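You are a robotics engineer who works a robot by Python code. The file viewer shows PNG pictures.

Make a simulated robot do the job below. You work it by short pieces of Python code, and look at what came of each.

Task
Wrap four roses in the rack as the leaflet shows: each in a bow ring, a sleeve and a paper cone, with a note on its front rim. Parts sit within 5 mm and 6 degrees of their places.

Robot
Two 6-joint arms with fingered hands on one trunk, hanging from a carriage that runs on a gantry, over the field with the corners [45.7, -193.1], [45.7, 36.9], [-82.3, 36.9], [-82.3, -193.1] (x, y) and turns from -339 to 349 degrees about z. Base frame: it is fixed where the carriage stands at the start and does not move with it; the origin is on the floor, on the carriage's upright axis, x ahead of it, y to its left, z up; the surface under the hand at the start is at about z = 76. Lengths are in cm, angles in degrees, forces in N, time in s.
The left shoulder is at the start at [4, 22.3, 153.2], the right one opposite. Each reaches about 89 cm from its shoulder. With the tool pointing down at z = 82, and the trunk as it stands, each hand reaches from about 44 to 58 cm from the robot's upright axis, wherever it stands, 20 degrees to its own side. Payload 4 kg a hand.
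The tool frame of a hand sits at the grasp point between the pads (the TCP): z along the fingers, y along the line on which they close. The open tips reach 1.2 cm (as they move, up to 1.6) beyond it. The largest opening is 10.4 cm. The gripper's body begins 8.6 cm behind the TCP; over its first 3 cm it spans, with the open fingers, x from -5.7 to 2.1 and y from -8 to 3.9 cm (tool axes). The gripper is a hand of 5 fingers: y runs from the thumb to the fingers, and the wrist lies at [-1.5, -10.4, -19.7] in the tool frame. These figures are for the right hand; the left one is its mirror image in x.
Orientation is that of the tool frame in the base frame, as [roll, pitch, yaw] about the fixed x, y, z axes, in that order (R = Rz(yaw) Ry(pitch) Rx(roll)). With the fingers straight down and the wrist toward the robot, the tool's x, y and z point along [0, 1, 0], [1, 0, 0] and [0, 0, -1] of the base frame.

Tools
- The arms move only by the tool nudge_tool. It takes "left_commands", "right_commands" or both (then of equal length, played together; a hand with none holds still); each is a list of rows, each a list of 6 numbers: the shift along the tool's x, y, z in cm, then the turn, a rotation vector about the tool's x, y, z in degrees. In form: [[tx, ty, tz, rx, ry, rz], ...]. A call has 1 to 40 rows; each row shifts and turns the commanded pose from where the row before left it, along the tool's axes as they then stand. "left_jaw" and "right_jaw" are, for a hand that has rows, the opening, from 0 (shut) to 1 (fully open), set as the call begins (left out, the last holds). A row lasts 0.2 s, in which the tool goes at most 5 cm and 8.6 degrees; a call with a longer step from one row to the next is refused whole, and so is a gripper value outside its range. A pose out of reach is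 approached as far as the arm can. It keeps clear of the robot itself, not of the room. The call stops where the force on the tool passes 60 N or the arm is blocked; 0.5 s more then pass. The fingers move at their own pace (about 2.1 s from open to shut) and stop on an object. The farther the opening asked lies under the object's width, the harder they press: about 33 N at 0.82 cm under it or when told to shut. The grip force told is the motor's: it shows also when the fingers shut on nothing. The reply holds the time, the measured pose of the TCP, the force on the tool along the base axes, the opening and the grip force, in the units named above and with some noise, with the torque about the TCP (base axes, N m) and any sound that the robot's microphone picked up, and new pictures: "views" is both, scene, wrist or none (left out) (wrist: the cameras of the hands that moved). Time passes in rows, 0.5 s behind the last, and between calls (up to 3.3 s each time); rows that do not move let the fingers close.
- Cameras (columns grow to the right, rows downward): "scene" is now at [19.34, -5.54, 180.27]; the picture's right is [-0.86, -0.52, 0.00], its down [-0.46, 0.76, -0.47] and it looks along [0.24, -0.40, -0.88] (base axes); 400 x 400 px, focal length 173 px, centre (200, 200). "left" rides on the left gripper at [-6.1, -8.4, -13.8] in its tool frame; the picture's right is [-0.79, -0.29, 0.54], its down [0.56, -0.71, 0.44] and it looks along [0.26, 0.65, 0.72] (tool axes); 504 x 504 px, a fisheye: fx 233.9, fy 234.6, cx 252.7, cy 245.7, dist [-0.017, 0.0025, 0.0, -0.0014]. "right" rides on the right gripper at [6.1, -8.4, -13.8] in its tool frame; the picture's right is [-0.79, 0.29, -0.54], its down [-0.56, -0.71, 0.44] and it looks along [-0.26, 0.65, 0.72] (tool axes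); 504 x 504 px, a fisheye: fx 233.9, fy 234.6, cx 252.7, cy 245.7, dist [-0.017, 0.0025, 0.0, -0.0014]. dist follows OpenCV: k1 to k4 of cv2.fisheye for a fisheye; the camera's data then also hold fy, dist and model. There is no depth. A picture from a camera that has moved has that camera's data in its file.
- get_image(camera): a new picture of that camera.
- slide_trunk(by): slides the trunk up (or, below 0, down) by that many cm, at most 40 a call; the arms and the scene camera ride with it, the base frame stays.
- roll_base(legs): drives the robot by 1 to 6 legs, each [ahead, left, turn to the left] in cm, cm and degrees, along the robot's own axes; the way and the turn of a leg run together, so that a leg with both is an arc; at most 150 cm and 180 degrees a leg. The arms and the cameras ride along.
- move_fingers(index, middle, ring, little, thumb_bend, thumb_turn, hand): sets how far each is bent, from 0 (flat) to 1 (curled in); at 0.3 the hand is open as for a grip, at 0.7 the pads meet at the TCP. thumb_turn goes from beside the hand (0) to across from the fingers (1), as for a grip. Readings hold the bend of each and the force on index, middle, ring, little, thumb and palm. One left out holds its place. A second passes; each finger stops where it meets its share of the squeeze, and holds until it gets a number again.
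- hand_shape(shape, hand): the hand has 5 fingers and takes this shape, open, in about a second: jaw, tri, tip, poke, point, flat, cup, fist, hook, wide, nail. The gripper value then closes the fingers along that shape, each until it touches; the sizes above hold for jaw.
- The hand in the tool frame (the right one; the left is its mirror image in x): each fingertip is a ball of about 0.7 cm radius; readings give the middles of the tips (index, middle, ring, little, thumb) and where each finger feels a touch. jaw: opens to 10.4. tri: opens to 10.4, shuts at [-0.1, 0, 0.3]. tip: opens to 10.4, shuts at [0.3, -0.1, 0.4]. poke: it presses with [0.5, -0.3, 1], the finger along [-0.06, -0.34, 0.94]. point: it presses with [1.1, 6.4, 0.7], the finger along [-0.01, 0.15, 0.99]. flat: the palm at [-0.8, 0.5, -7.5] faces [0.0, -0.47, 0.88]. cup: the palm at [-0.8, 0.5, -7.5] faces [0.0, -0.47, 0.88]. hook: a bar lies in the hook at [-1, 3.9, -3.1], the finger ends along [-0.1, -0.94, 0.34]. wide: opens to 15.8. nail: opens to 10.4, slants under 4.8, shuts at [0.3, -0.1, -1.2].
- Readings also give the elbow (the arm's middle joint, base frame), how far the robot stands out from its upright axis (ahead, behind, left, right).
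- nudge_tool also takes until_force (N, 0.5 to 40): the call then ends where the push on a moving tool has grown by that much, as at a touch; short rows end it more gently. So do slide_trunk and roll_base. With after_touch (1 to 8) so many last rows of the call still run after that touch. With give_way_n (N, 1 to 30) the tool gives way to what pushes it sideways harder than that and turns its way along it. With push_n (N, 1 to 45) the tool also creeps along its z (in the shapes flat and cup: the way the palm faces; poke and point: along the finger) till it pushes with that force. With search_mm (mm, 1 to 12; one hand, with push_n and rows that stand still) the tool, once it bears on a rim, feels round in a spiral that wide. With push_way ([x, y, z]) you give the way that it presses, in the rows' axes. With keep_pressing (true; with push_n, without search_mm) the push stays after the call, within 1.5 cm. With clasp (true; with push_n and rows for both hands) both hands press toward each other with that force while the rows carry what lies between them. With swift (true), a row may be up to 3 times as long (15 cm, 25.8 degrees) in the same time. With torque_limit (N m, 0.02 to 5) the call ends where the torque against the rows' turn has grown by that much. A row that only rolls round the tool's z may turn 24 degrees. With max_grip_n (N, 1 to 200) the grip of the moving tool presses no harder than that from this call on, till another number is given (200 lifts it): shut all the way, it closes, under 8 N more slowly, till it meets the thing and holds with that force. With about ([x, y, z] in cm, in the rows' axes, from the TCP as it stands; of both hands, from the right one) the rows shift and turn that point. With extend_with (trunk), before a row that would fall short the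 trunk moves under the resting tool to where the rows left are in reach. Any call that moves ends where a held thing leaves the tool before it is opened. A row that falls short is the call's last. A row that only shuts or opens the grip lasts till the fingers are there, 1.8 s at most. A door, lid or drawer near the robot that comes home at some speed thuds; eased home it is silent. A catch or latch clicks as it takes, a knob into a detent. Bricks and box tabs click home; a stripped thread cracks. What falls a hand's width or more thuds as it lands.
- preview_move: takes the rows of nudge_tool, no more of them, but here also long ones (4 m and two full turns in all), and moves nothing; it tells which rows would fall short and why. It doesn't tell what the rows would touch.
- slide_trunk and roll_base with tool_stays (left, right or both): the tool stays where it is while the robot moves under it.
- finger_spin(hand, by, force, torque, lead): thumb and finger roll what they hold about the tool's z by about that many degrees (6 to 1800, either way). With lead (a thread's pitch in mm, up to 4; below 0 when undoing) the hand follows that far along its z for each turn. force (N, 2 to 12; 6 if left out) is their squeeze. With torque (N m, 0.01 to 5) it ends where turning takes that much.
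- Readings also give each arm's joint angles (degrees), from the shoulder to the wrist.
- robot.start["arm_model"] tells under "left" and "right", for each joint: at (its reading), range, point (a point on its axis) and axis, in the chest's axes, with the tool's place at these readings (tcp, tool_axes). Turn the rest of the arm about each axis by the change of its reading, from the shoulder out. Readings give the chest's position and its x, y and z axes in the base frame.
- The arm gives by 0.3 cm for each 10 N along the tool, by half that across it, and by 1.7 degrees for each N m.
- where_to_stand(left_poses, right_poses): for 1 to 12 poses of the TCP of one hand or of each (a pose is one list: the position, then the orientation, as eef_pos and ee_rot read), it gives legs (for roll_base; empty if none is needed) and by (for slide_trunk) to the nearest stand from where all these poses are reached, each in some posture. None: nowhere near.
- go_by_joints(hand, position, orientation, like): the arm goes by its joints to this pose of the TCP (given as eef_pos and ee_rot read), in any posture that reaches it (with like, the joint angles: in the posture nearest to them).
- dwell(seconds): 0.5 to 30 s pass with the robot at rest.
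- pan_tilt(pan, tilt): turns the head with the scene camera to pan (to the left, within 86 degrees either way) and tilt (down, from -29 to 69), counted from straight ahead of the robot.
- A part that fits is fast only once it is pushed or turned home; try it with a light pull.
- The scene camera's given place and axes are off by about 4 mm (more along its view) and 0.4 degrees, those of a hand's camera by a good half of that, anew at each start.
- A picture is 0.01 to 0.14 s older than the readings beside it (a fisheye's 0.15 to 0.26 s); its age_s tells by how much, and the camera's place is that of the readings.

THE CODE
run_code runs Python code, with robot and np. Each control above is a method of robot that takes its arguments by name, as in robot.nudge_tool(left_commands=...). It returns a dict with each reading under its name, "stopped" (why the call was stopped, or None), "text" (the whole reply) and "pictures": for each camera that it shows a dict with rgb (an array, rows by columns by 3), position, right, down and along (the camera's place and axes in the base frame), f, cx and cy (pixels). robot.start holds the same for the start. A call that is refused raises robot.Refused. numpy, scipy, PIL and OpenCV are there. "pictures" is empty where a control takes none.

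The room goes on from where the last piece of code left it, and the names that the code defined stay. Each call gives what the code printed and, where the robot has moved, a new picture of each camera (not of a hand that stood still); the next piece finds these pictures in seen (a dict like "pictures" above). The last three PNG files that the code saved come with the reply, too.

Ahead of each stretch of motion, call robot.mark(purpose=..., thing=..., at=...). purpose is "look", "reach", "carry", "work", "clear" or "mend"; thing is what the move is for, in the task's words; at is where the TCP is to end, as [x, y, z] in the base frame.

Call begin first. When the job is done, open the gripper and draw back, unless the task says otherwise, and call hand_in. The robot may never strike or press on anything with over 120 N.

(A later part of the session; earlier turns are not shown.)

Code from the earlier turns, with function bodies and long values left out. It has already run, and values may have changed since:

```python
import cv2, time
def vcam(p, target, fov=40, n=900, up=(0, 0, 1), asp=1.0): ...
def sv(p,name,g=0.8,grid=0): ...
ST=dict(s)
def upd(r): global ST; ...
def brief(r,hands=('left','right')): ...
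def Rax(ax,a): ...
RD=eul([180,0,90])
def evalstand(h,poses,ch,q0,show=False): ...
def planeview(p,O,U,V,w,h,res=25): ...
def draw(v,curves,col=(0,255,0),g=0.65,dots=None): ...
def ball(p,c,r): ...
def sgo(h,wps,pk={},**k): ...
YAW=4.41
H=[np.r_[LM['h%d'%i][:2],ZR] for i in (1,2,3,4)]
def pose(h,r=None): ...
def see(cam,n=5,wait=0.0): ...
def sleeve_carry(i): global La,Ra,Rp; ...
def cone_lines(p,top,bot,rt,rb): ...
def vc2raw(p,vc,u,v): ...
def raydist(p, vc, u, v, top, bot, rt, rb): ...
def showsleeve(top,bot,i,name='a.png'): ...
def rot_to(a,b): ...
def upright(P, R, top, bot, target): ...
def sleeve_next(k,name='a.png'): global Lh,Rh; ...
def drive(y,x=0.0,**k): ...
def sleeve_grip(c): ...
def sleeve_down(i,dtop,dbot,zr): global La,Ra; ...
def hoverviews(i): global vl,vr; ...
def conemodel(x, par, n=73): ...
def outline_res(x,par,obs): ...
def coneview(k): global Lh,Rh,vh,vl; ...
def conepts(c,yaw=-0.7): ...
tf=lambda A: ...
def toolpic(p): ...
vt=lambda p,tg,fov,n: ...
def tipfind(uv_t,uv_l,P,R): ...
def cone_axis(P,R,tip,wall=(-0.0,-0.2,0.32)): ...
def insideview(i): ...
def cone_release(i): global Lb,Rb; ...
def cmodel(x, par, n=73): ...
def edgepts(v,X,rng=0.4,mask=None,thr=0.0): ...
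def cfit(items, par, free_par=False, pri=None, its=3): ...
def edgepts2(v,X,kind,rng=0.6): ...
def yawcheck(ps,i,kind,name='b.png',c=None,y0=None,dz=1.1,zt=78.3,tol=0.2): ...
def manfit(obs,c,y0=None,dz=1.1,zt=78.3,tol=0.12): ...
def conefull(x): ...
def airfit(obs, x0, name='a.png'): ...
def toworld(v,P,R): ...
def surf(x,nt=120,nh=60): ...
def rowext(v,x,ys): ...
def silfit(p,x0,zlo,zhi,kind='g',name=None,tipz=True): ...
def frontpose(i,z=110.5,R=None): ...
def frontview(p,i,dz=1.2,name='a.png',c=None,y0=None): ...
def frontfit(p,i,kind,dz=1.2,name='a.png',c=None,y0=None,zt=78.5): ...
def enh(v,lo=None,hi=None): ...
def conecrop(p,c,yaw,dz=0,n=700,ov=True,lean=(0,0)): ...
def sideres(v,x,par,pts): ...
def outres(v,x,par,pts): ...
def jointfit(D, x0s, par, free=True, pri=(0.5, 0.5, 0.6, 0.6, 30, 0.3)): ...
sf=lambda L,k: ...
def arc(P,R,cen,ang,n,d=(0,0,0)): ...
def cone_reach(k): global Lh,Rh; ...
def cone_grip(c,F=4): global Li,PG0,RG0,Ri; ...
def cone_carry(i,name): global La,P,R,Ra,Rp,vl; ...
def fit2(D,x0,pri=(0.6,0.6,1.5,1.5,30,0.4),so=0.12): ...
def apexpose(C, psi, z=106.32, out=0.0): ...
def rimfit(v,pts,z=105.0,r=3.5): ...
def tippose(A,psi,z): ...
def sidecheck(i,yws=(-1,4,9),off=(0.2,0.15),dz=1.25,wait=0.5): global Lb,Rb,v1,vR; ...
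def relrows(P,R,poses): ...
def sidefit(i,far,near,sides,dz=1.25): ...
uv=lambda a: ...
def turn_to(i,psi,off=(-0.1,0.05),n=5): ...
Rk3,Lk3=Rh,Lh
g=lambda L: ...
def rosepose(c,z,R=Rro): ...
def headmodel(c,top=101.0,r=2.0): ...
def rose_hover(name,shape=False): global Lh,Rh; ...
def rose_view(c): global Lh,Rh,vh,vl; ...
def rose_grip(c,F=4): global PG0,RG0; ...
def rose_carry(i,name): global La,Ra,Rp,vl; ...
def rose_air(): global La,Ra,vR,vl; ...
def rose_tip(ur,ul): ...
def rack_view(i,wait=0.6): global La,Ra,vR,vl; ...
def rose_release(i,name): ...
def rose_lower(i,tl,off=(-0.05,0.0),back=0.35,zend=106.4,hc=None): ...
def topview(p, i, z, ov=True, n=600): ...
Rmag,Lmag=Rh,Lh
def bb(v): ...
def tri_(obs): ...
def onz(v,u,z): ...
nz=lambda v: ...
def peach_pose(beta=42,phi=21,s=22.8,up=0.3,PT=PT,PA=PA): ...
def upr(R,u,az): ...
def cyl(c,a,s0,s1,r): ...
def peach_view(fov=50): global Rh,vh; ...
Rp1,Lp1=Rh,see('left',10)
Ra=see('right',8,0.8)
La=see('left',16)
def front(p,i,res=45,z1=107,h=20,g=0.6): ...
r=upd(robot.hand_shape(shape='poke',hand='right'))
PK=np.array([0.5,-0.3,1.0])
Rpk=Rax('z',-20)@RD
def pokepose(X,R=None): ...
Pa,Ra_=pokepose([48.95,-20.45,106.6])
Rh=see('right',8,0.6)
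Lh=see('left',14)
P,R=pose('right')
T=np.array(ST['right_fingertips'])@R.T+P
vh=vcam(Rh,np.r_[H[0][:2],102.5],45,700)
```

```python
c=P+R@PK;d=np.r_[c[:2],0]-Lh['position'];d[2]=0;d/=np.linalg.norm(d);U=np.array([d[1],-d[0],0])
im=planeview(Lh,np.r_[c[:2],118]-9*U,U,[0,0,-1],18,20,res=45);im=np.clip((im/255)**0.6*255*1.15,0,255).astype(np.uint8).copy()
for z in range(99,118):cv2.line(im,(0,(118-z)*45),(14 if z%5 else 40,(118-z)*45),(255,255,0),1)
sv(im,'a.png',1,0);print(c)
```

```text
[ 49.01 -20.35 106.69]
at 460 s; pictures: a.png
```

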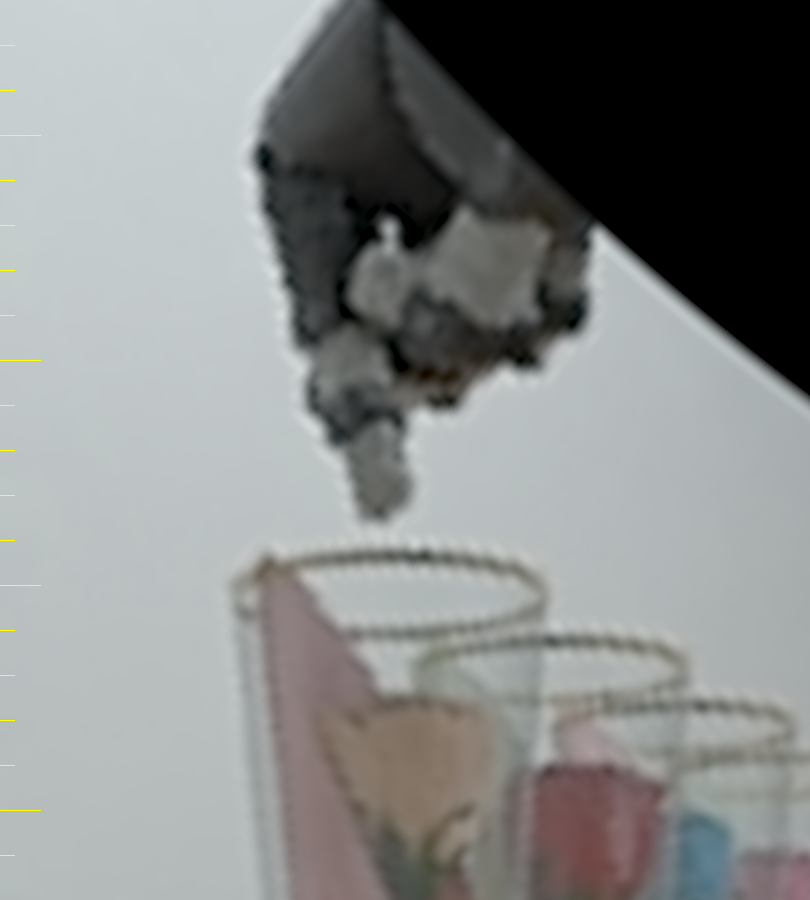

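```python
Rpk=Rax('z',-20)@Rax('y',-10)@RD;print(Rpk@np.array([-0.06,-0.34,0.94]))
PK=np.array([0.47,-0.12,0.98])
def rk(i,dx,dy): return H[i][:2]+dx*uv(YAW)+dy*uv(YAW+90)
def touch_head(c,R=None):
    Pa,Ra_=pokepose(np.r_[c,103.0],R)
    sgo('right',[(Pa,Ra_)],pk=dict(v=1.3))
    P,R=pose('right');dn=R.T@np.array([0,0,-0.1])
    r=upd(robot.nudge_tool(right_commands=[list(dn)+[0,0,0]]*10,until_force=1.5));brief(r,('right',))
    P,R=pose('right');print('tip at',P+R@PK);return r
r=touch_head(rk(0,-0.72,0.5))
Rh=see('right',6,0.5);Lh=see('left',10)
sv(np.hstack([topview(Rh,0,102.2,n=600),draw(enh(vcam(Lh,np.r_[H[0][:2],104],14,600)),[],g=1)]),'a.png',1,60)
```

```text
[-0.18  0.   -0.98]
right 5 rows; err 0.0 qmin [  4.   5.   0. 112. -11. -89.  20.] qmax [ 13.   7.   0. 112.  -6. -72.  21.] maxstep 5.9 end [  4.   5.   0. 112. -11. -72.  21.]
t 461.8 stopped None base [-3.09, 12.54, 0.5] chest [-2.89, 12.8, 143.13]
  right [48.77, -20.95, 103.81] [169.8, 0.0, 70.5] F [-0.7, 0.1, 0.2] T [-0.01, 0.01, 0.02] w 0.0 g 0.0 ff [0.1, 0.0, 0.0, 0.0, 0.1, 0.0] q [4.0, 5.7, 0.0, 111.5, -10.9, -71.3, 21.2]
  off [ 0.1  -0.17 -0.11] [-0.13 -0.14  0.36]
t 463.6 stopped stopped in row 6 (right hand): the force on the tool changed by as much as was asked; the commanded pose now lies on the row's line, as far along as the tool got base [-3.09, 12.54, 0.5] chest [-2.89, 12.8, 143.13]
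  right [48.68, -20.92, 103.34] [169.9, -0.1, 70.4] F [-0.5, 0.1, 0.1] T [-0.02, 0.0, -0.01] w 0.0 g 0.0 ff [0.2, 0.0, 0.1, 0.1, 0.1, 0.2] q [3.6, 5.6, 0.0, 111.1, -11.0, -70.6, 21.4]
tip at [ 48.91 -20.59 102.36]
at 464 s; pictures: scene, right, a.png
```

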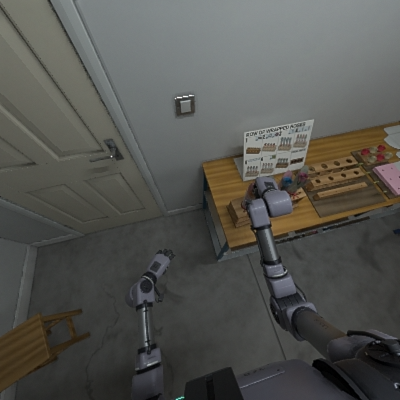

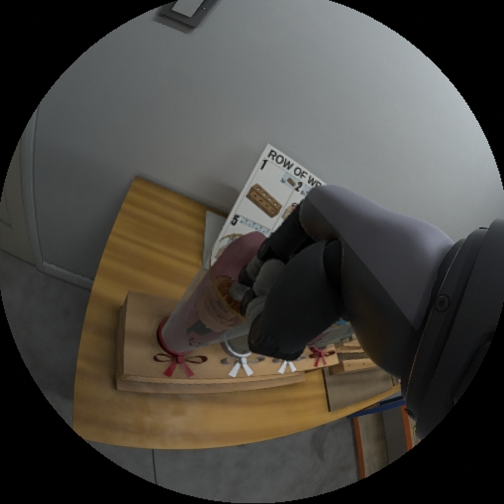

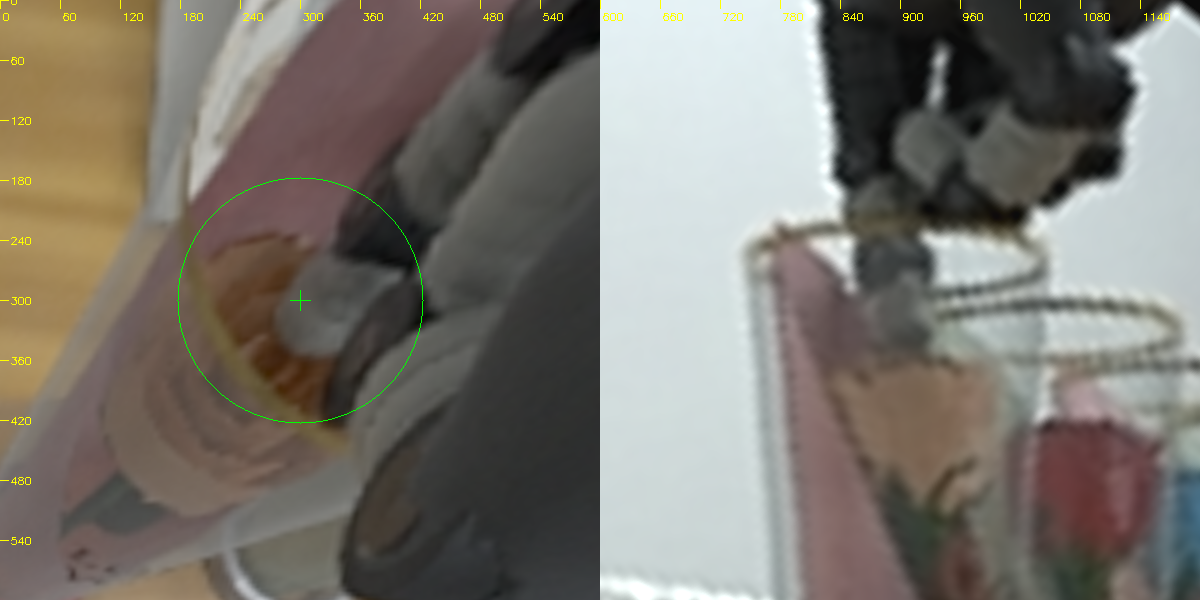

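```python
def drag(dx,dy,twist=0,n=6,F=2):
    P,R=pose('right');c=P+R@PK;d=np.r_[dx*uv(YAW)+dy*uv(YAW+90),0];ps=[(P,R)]*2
    for t in (1-np.cos(np.linspace(0,np.pi,n+1)[1:]))/2:
        Rr=Rax('z',twist*t)@R;ps.append((c+d*t-Rr@PK,Rr))
    r=upd(robot.nudge_tool(right_commands=relrows(P,R,ps),push_n=F,push_way=(R.T@np.array([0,0,-1.0])).tolist()));brief(r,('right',))
    P,R=pose('right');print('tip at',P+R@PK,'moved',P+R@PK-c)
robot.mark(purpose='mend',thing='peach rose',at=[49.8,-21.3,103.3])
drag(1.12,-0.5)
P,R=pose('right')
robot.mark(purpose='mend',thing='red rose',at=[49.6,-30.9,103.4])
sgo('right',[(P+[0,0,0.5],R,0.2),(P+[-0.3,0,5.0],R)],pk=dict(v=1.3))
Rh=see('right',8,0.6);Lh=see('left',14)
sv(np.hstack([topview(Rh,0,102.2,n=600),draw(enh(vcam(Lh,np.r_[H[0][:2],102],14,600)),[],g=1)]),'a.png',1,60)
```

```text
t 465.6 stopped None base [-3.09, 12.54, 0.5] chest [-2.89, 12.8, 143.13]
  right [49.91, -21.37, 103.39] [169.9, -0.1, 70.4] F [0.8, 0.8, 0.4] T [-0.02, -0.03, -0.01] w 0.0 g 0.1 ff [0.3, 0.1, 0.1, 0.0, 0.1, 0.1] q [5.5, 6.3, 0.0, 108.7, -10.4, -70.0, 21.6]
tip at [ 50.01 -20.93 102.33] moved [ 1.1  -0.35 -0.03]
right 6 rows; err 0.0 qmin [  6.   6.   0. 110. -10. -79.  20.] qmax [  8.   7.   0. 115.  -9. -71.  21.] maxstep 2.2 end [  8.   7.   0. 115.  -9. -79.  20.]
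t 467.1 stopped None base [-3.09, 12.54, 0.5] chest [-2.89, 12.79, 143.13]
  right [49.5, -21.45, 108.16] [169.9, -0.1, 70.4] F [-0.3, 0.2, 0.0] T [-0.04, 0.01, -0.01] w 0.0 g 0.0 ff [0.0, 0.0, 0.0, 0.0, 0.0, 0.0] q [8.4, 7.2, 0.0, 115.0, -9.0, -79.1, 20.0]
  off [-0.01 -0.17 -0.15] [ 0.01 -0.    0.06]
at 467 s; pictures: scene, right, a.png
```

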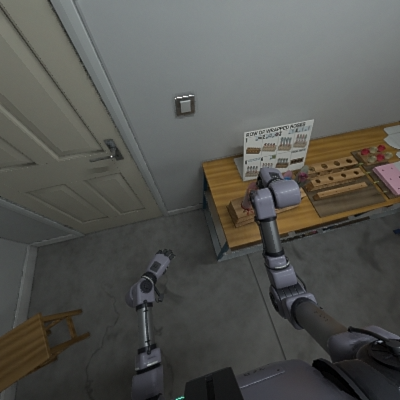

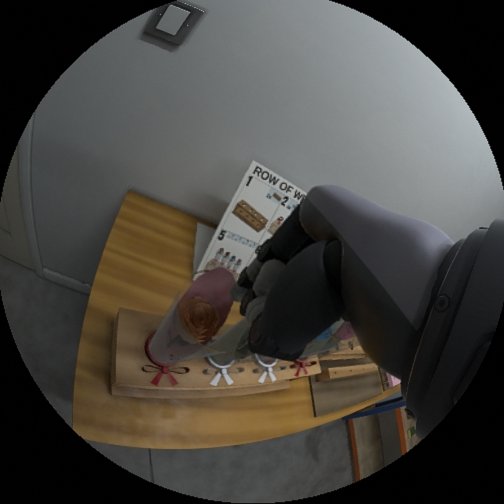

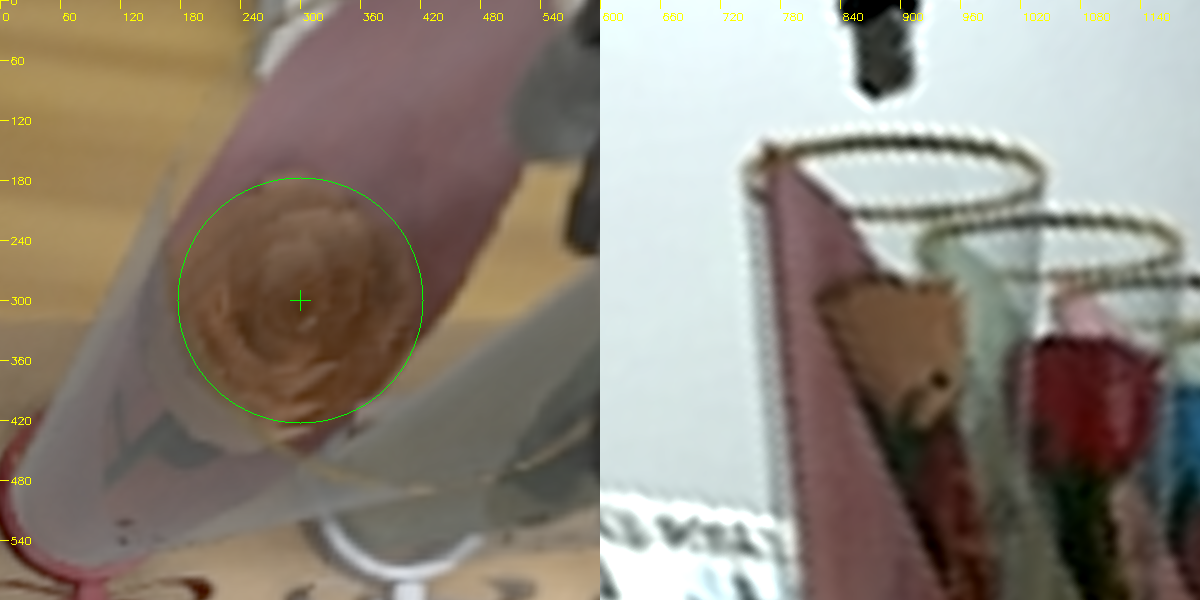

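```python
Rr=Rax('z',-14)@Rax('y',-10)@RD
c=rk(1,-0.75,-0.58)
sgo('right',[pokepose(np.r_[c+[0,1.5],107.3],Rr)+(1.2,),pokepose(np.r_[c,105.5],Rr)],pk=dict(v=2.0))
Rh=see('right',8,0.6);Lh=see('left',14)
P,R=pose('right');print(P+R@PK)
sv(np.hstack([topview(Rh,1,102.2,n=600),draw(enh(vcam(Lh,np.r_[H[1][:2],102],14,600)),[],g=1)]),'a.png',1,60)
```

```text
right 7 rows; err 0.0 qmin [  2.  10.   0. 111.  -7. -79.  21.] qmax [  8.  32.   0. 115.  14. -67.  26.] maxstep 5.7 end [  2.  32.   0. 111.  14. -67.  26.]
t 468.8 stopped None base [-3.09, 12.54, 0.5] chest [-2.9, 12.79, 143.13]
  right [49.3, -30.68, 106.61] [170.1, 0.2, 75.8] F [0.3, 0.2, -0.6] T [-0.01, 0.02, -0.01] w 0.0 g 0.2 ff [0.0, 0.0, 0.1, 0.1, 0.0, 0.0] q [2.7, 31.4, 0.0, 110.5, 13.4, -67.5, 26.2]
  off [-0.09  0.16  0.13] [-0.13  0.11 -0.23]
[ 49.46 -30.3  105.63]
at 469 s; pictures: scene, right, a.png
```

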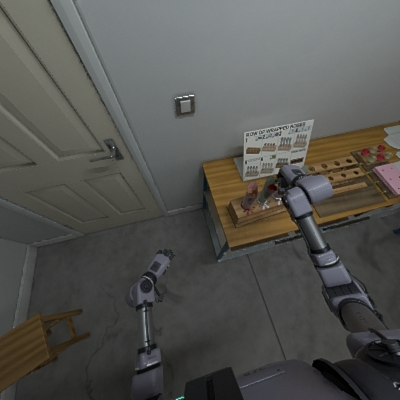

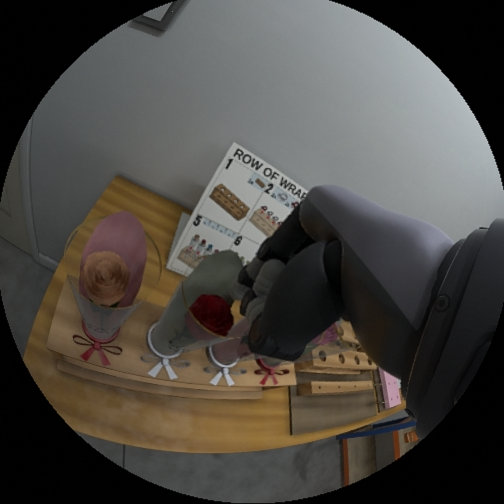

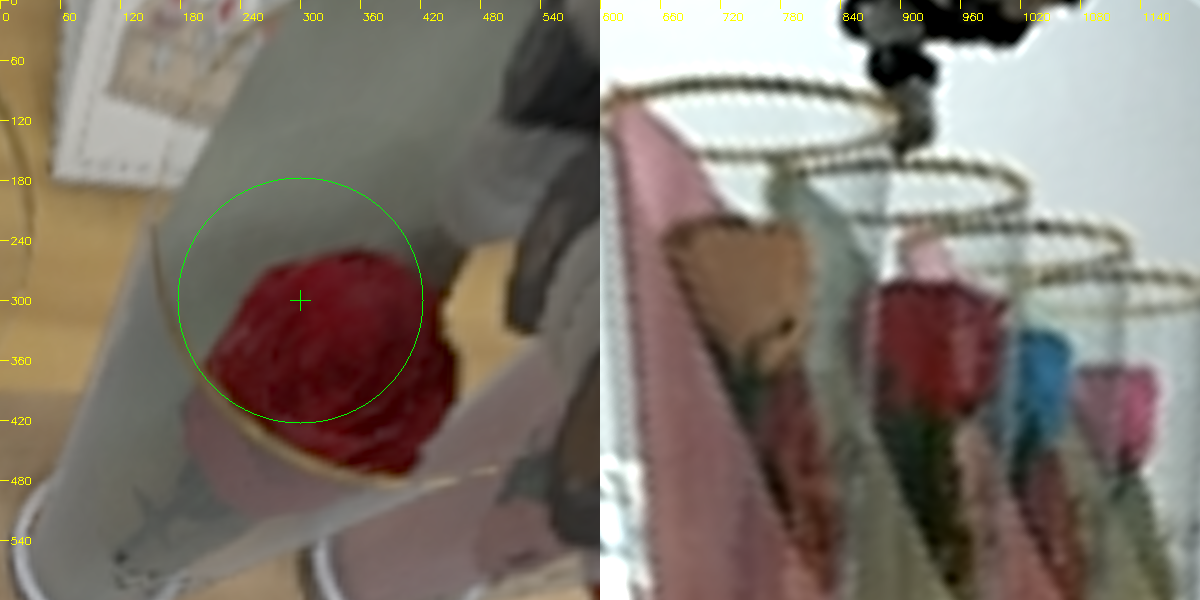

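```python
Rr0=Rh
r=touch_head(rk(1,-0.95,-0.58),Rr)
drag(1.38,0.55,twist=-27,n=8)
P,R=pose('right')
robot.mark(purpose='clear',thing='red rose',at=(P+[-0.5,0,5.5]).round(1).tolist())
sgo('right',[(P+[0,0,0.5],R,0.2),(P+[-0.5,0,5.5],R)],pk=dict(v=1.3))
Rh=see('right',8,0.6);Lh=see('left',14)
sv(np.hstack([topview(Rh,0,102.2,n=460),topview(Rh,1,102.2,n=460),draw(enh(vcam(Lh,np.r_[H[1][:2],100],16,460)),[],g=1)]),'a.png',1,46)
```

```text
right 4 rows; err 0.0 qmin [  1.  30.   0. 108.  12. -67.  26.] qmax [  2.  31.   0. 110.  13. -63.  26.] maxstep 1.6 end [  1.  30.   0. 108.  12. -63.  26.]
t 470.2 stopped None base [-3.09, 12.54, 0.5] chest [-2.89, 12.8, 143.13]
  right [49.31, -30.87, 104.02] [170.0, 0.2, 75.8] F [-0.2, -0.3, 0.4] T [0.02, 0.02, 0.02] w 0.0 g 0.1 ff [0.0, 0.0, 0.0, 0.0, 0.1, 0.1] q [1.4, 29.7, 0.0, 107.5, 11.9, -63.5, 25.3]
  off [0.1  0.02 0.01] [-0.19  0.08 -0.27]
t 472.4 stopped stopped in row 9 (right hand): the force on the tool changed by as much as was asked; the commanded pose now lies on the row's line, as far along as the tool got base [-3.09, 12.54, 0.5] chest [-2.89, 12.8, 143.13]
  right [49.4, -31.0, 103.3] [170.0, 0.2, 75.8] F [0.0, -0.3, 0.3] T [-0.01, 0.03, 0.02] w 0.0 g 0.1 ff [0.5, 0.1, 0.0, 0.0, 0.1, 0.1] q [1.3, 29.2, 0.0, 106.6, 11.5, -62.5, 25.0]
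   right_touch [[1.06, 0.2, 1.12], None, None, None, None]
tip at [ 49.52 -30.55 102.37]
t 474.9 stopped None base [-3.09, 12.54, 0.5] chest [-2.89, 12.79, 143.13]
  right [50.42, -30.17, 103.41] [170.0, -0.4, 49.2] F [1.0, -0.1, 1.7] T [0.03, -0.02, -0.01] w 0.0 g 0.0 ff [1.9, 0.1, 0.1, 0.0, 0.0, 0.1] q [9.3, 14.1, 0.0, 99.6, -16.9, -73.4, 43.2]
   right_touch [[0.82, 0.02, 0.92], None, None, None, None]
tip at [ 50.74 -29.85 102.35] moved [ 1.22  0.7  -0.02]
right 6 rows; err 0.0 qmin [  9.  14.   0. 101. -17. -83.  40.] qmax [ 12.  16.   0. 107. -14. -74.  43.] maxstep 2.3 end [ 12.  16.   0. 107. -14. -83.  40.]
t 476.6 stopped None base [-3.09, 12.54, 0.5] chest [-2.89, 12.8, 143.13]
  right [49.87, -30.06, 108.82] [170.1, -0.2, 49.2] F [-0.5, -0.4, 1.0] T [0.0, 0.03, -0.02] w 0.0 g 0.1 ff [0.0, 0.1, 0.0, 0.0, 0.0, 0.0] q [12.0, 16.0, 0.0, 106.9, -14.3, -82.8, 40.2]
  off [-0.02  0.08 -0.06] [-0.05  0.12  0.03]
at 477 s; pictures: scene, right, a.png
```

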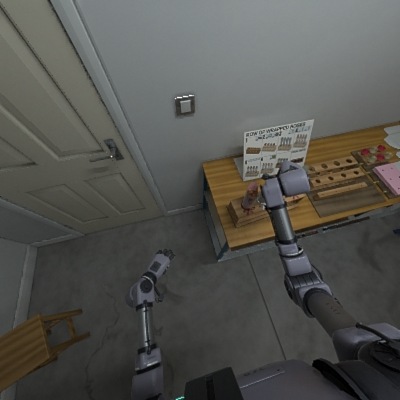

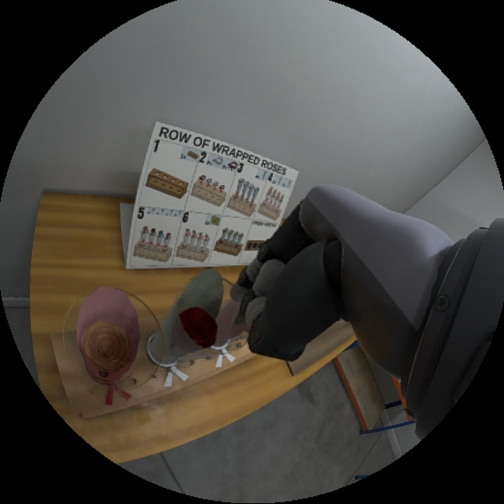

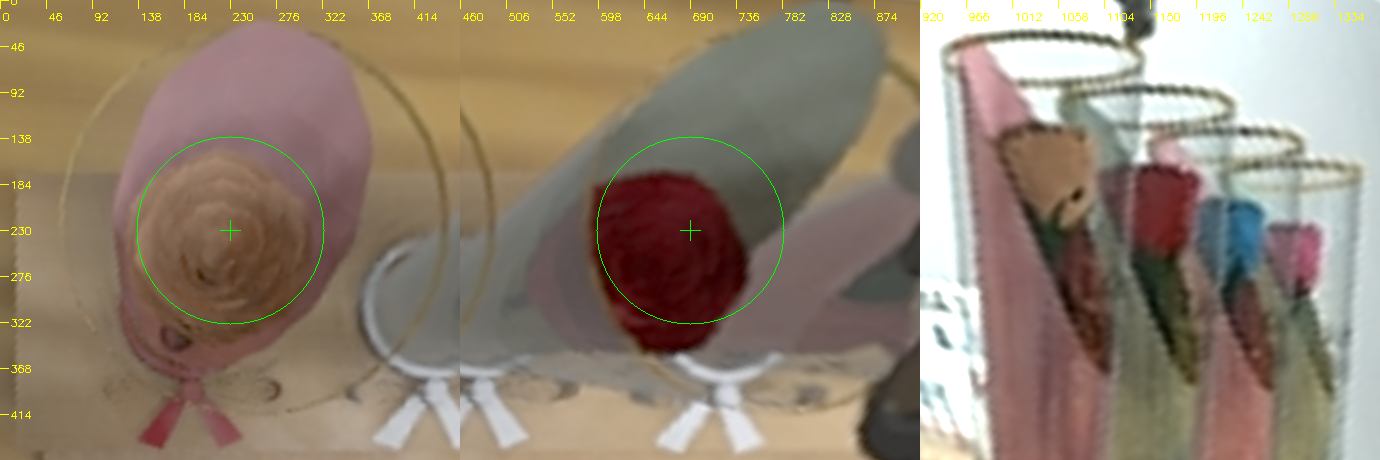

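```python
Rn=see('right',12);Ln=see('left',16)
print(Rr0['position'],Rn['position'])
row1=np.hstack([topview(Rr0,0,102.2,n=460),topview(Rn,0,102.2,n=460),topview(Rn,1,102.2,n=460)])
def rimv(p,i):
    im=topview(p,i,105.0,ov=False,n=460);cv2.circle(im,(230,230),int(3.52*46),(0,255,0),1);return im
row2=np.hstack([rimv(Rr0,0),rimv(Rn,0),rimv(Rn,1)])
sv(np.vstack([row1,row2]),'a.png',1,46)
sv(np.hstack([front(Ln,i,res=40) for i in range(4)]),'b.png',1,0)
```

```text
[ 40.49 -22.58 118.88] [ 45.62 -18.89 121.02]
0 azimuth -58.3
1 azimuth -62.0
2 azimuth -64.8
3 azimuth -67.1
at 477 s; pictures: a.png, b.png
```

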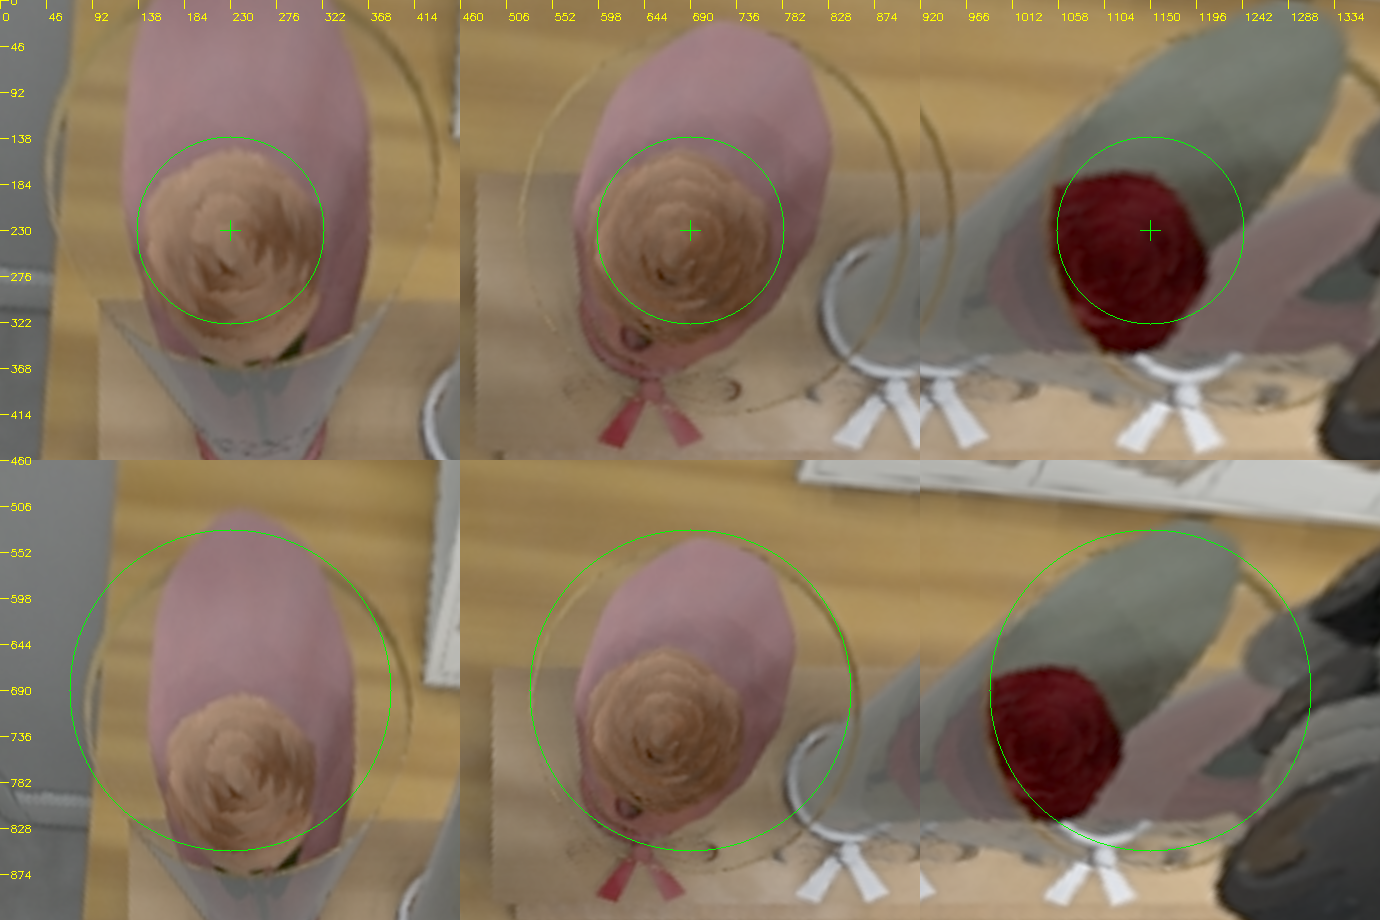

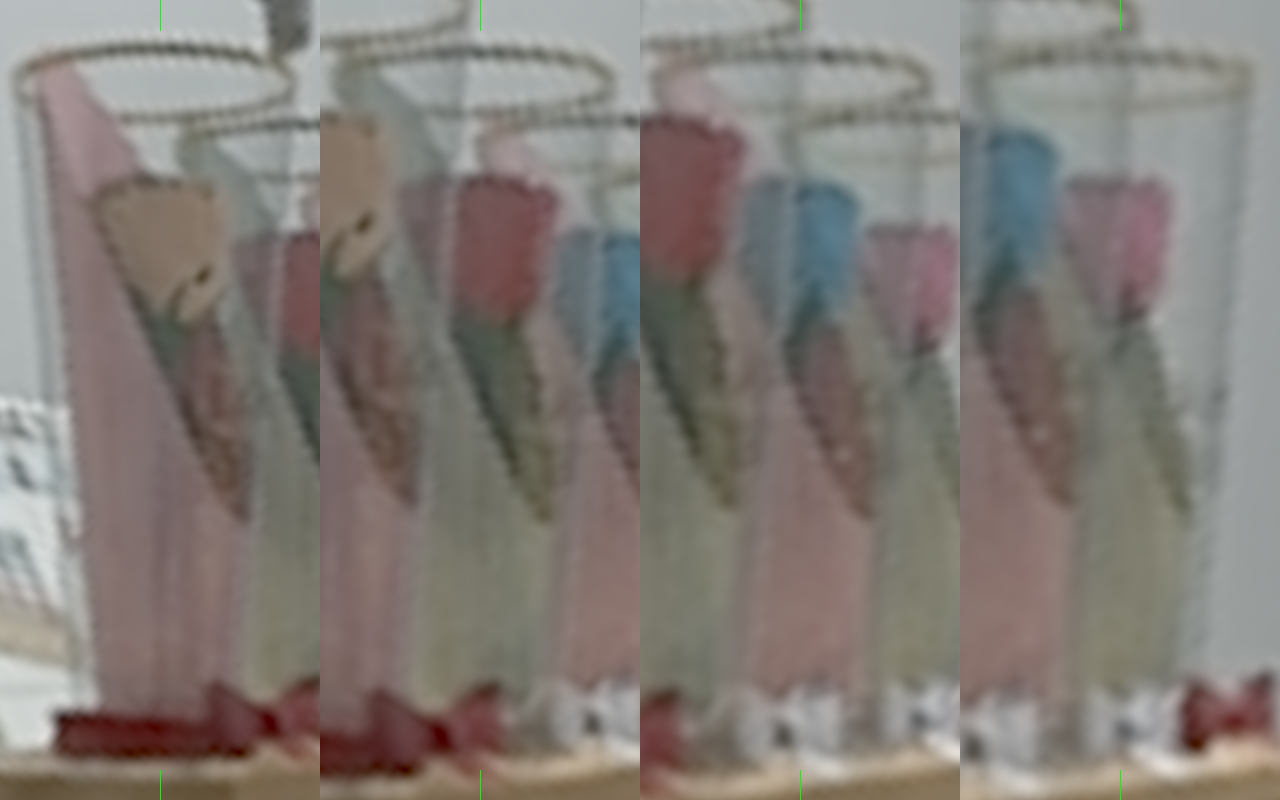

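```python
P,R=pose('right');Rr=R
PK=np.array([0.7,-0.05,0.98])
robot.mark(purpose='mend',thing='red rose',at=[50.3,-30.3,103.4])
r=touch_head(rk(1,-0.6,0.7),Rr)
Rh=see('right',8,0.5);Lh=see('left',10)
i1=topview(Rh,1,102.2,n=460);l1=draw(enh(vcam(Lh,np.r_[H[1][:2],102],12,460)),[],g=1)
drag(1.2,-0.75,n=6)
Rh=see('right',8,0.5);Lh=see('left',10)
sv(np.vstack([np.hstack([i1,l1]),np.hstack([topview(Rh,1,102.2,n=460),draw(enh(vcam(Lh,np.r_[H[1][:2],102],12,460)),[],g=1)])]),'a.png',1,46)
```

```text
right 6 rows; err 0.0 qmin [  7.  14.   0. 104. -17. -82.  40.] qmax [ 11.  16.   0. 107. -15. -76.  43.] maxstep 1.8 end [  7.  14.   0. 104. -17. -76.  43.]
t 478.2 stopped None base [-3.09, 12.54, 0.5] chest [-2.9, 12.8, 143.13]
  right [49.13, -29.73, 103.94] [170.1, -0.2, 49.2] F [-0.5, -0.5, 0.2] T [0.02, 0.05, 0.01] w 0.0 g 0.1 ff [0.0, 0.0, 0.0, 0.0, 0.1, 0.1] q [7.4, 14.2, 0.0, 103.3, -16.9, -75.3, 43.0]
  off [ 0.02 -0.11 -0.01] [-0.    0.02  0.03]
t 480.3 stopped stopped in row 8 (right hand): the force on the tool changed by as much as was asked; the commanded pose now lies on the row's line, as far along as the tool got base [-3.09, 12.54, 0.5] chest [-2.89, 12.8, 143.13]
  right [49.21, -29.75, 103.42] [170.1, -0.2, 49.2] F [0.1, 0.6, 0.6] T [-0.02, 0.01, -0.01] w 0.0 g 0.1 ff [0.9, 0.0, 0.0, 0.1, 0.1, 0.0] q [7.2, 14.1, 0.0, 102.6, -17.1, -74.4, 43.4]
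   right_touch [[1.04, 0.27, 1.05], None, None, None, None]
tip at [ 49.73 -29.3  102.4 ]
t 482.2 stopped None base [-3.09, 12.54, 0.5] chest [-2.88, 12.8, 143.12]
  right [50.39, -30.34, 103.45] [170.1, -0.2, 49.2] F [0.0, -0.5, 0.1] T [-0.03, 0.01, 0.0] w 0.0 g 0.1 ff [0.5, 0.0, 0.0, 0.0, 0.1, 0.0] q [9.1, 14.6, 0.0, 99.9, -16.5, -73.6, 43.2]
   right_touch [[0.9, 0.18, 1.07], None, None, None, None]
tip at [ 50.9  -29.87 102.45] moved [ 1.17 -0.56  0.05]
at 482 s; pictures: scene, right, a.png
```

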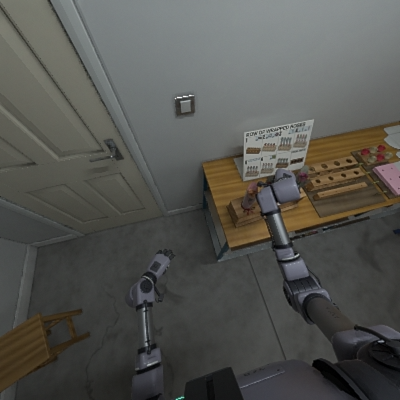

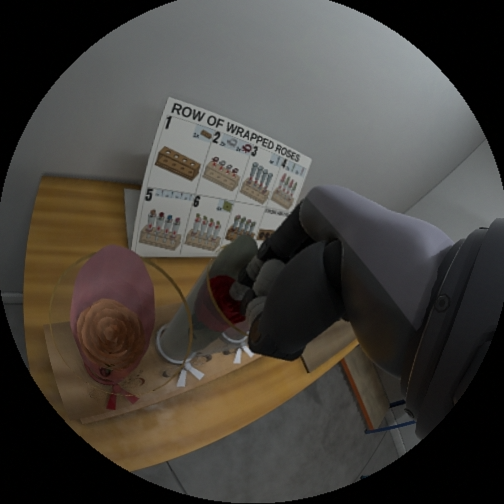

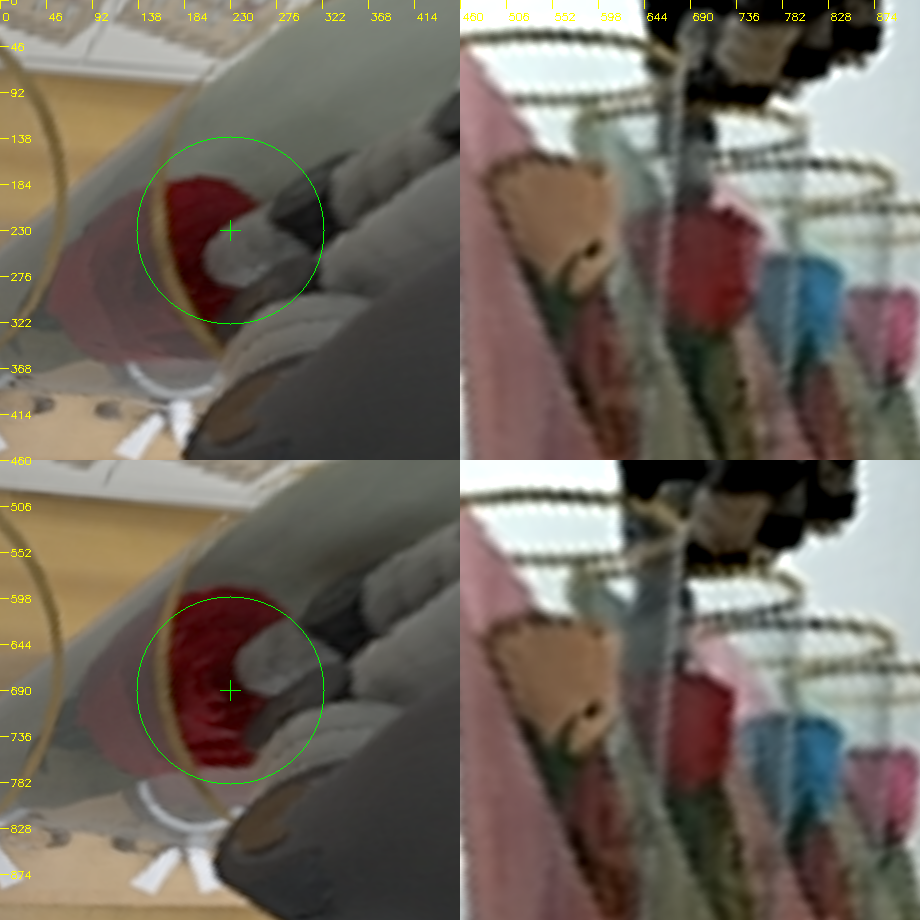

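```python
drag(0.3,-0.15,n=2)
P,R=pose('right')
robot.mark(purpose='clear',thing='red rose',at=(P+[-0.5,0,5.5]).round(1).tolist())
up=R.T@np.array([0,0,1.0]);bk=R.T@np.array([-0.1,0,1.0])
r=upd(robot.nudge_tool(right_commands=[list(up*s)+[0,0,0] for s in (0.08,0.12,0.3)]+[list(bk*s)+[0,0,0] for s in (0.9,1.5,1.5,0.9,0.3)]));brief(r,('right',))
Rh=see('right',8,1.0);Lh=see('left',14)
sv(np.hstack([topview(Rh,0,102.2,n=460),topview(Rh,1,102.2,n=460),draw(enh(vcam(Lh,np.r_[H[1][:2],100],16,460)),[],g=1)]),'a.png',1,46)
```

```text
t 483.4 stopped None base [-3.09, 12.54, 0.5] chest [-2.88, 12.79, 143.13]
  right [50.62, -30.55, 103.36] [170.1, -0.3, 49.3] F [0.9, -1.0, 2.4] T [0.02, -0.04, 0.04] w 0.0 g 0.1 ff [2.9, 0.0, 0.0, 0.0, 0.0, 0.0] q [9.7, 14.6, 0.0, 99.1, -16.5, -73.2, 43.2]
   right_touch [[0.82, 0.18, 1.11], None, None, None, None]
tip at [ 51.18 -30.02 102.35] moved [ 0.28 -0.15 -0.1 ]
t 485.2 stopped None base [-3.09, 12.54, 0.5] chest [-2.89, 12.8, 143.13]
  right [50.11, -30.5, 108.88] [170.1, -0.2, 49.2] F [-0.2, -0.2, -0.5] T [-0.03, 0.05, 0.02] w 0.0 g 0.0 ff [0.0, 0.1, 0.0, 0.0, 0.0, 0.0] q [12.3, 16.5, 0.0, 106.5, -13.8, -82.8, 40.3]
at 485 s; pictures: scene, right, a.png
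```

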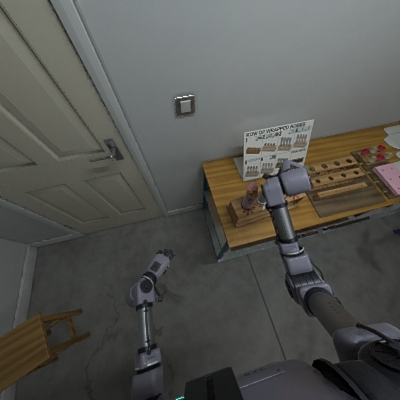

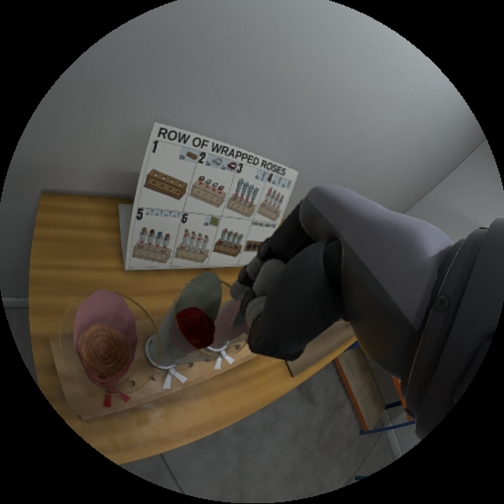

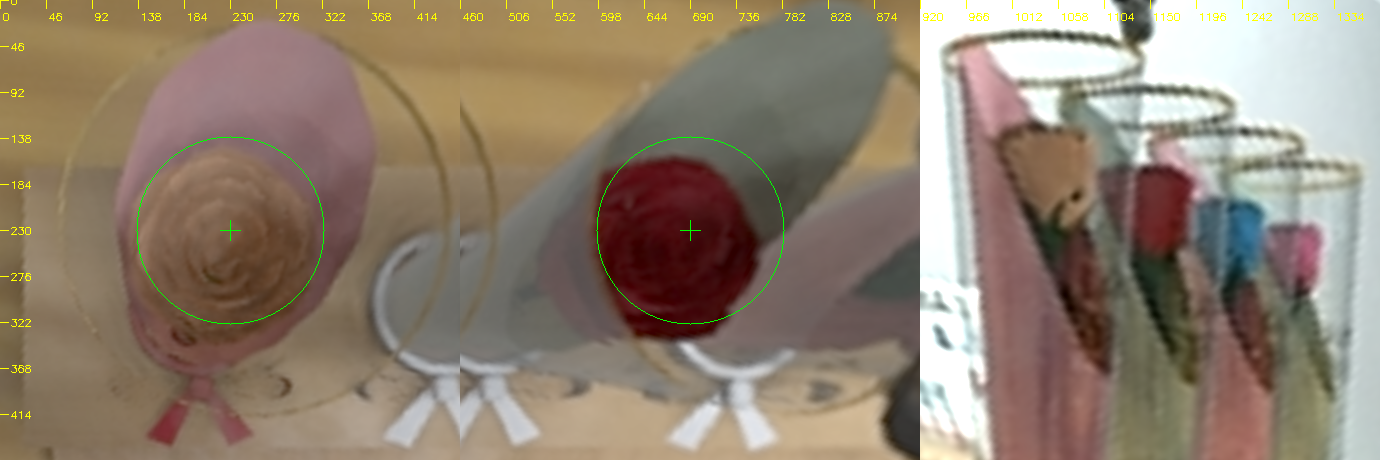

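```python
time.sleep(2)
Rh2=see('right',12,1.0);Lh2=see('left',14)
sv(np.vstack([np.hstack([topview(Rh2,0,102.2,n=460),topview(Rh2,1,102.2,n=460),draw(enh(vcam(Lh2,np.r_[H[1][:2],100],16,460)),[],g=1)]),
  np.hstack([rimv(Rh2,0),rimv(Rh2,1),(lambda im:(cv2.circle(im,(230,230),int(2.42*46),(0,255,0),1),im)[1])(topview(Rh2,1,89.0,ov=False,n=460))])]),'a.png',1,46)
```

```text
at 485 s; pictures: a.png
```

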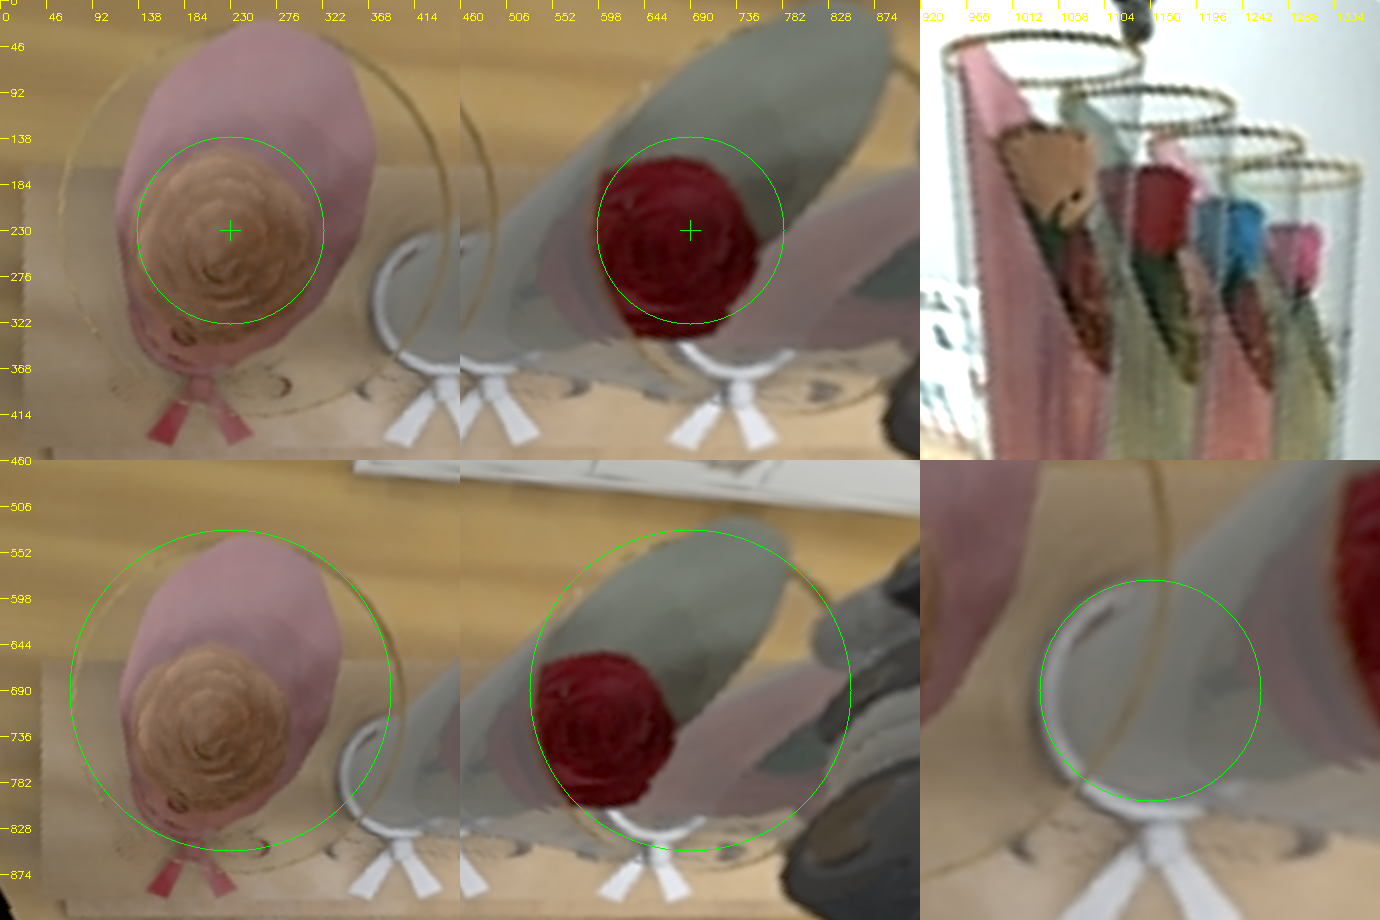

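```python
names=['R1','R3','R4','R5','R6','R7','R8','R9','Rh3','Rh4','Rh4b','Rk3','Rk3b','Rmag','Rblue','Lk3','Lk3b','Lmag','Lblue','Lh4','L4','L5','L6','R0','L0']
for n in names:
    p=globals().get(n)
    if isinstance(p,dict): print(n,p['position'].round(1),np.linalg.norm(p['position']-[50,-104,83]).round(1))
ims=[draw(enh(vcam(p,[x,-104,83],np.degrees(2*np.arctan(5/np.linalg.norm(p['position']-[x,-104,83]))),340)),[],g=1) for p in (Rk3,Rmag,Lk3) for x in (61.5,54.5,47.5,40.5)]
sv(np.vstack([np.hstack(ims[4*i:4*i+4]) for i in range(3)]),'a.png',1,0)
```

```text
R1 [ 28.5 -92.2 124.3] 48.1
R3 [  28.5 -100.1  124.4] 46.8
R4 [  23.8 -102.5  108. ] 36.2
R5 [  24.  -102.5   95. ] 28.7
R6 [  28.3 -101.9   88.6] 22.5
R7 [  28.2 -101.9   86.7] 22.2
R8 [  28.2 -102.    86.9] 22.2
R9 [ 26.  -83.3 102.4] 37.1
Rh3 [ 52.9 -87.4 121. ] 41.6
Rh4 [ 52.7 -95.7 121.1] 39.1
Rh4b [ 52.7 -95.6 116.7] 34.8
Rk3 [ 54.2 -85.9 121.5] 42.7
Rk3b [ 54.1 -85.9 129.2] 49.8
Rmag [ 48.5 -84.2 117.5] 39.8
Rblue [ 48.7 -75.8 117.6] 44.6
Lk3 [ 22.3 -50.4 109.7] 66.0
Lk3b [ 22.3 -50.4 109.7] 66.0
Lmag [ 19.5 -46.7 109.8] 70.2
Lblue [ 19.1 -37.6 109.7] 78.0
Lh4 [ 23.3 -54.1 102.3] 59.8
L4 [ 55.9 -51.6 119.8] 64.3
L5 [ 56.  -51.6 106.9] 57.9
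L6 [ 34.7 -37.9 116. ] 75.5
R0 [ 28.3 -37.5 124.4] 81.3
L0 [ 50.8  36.4 130.4] 148.2
at 485 s; pictures: a.png
```

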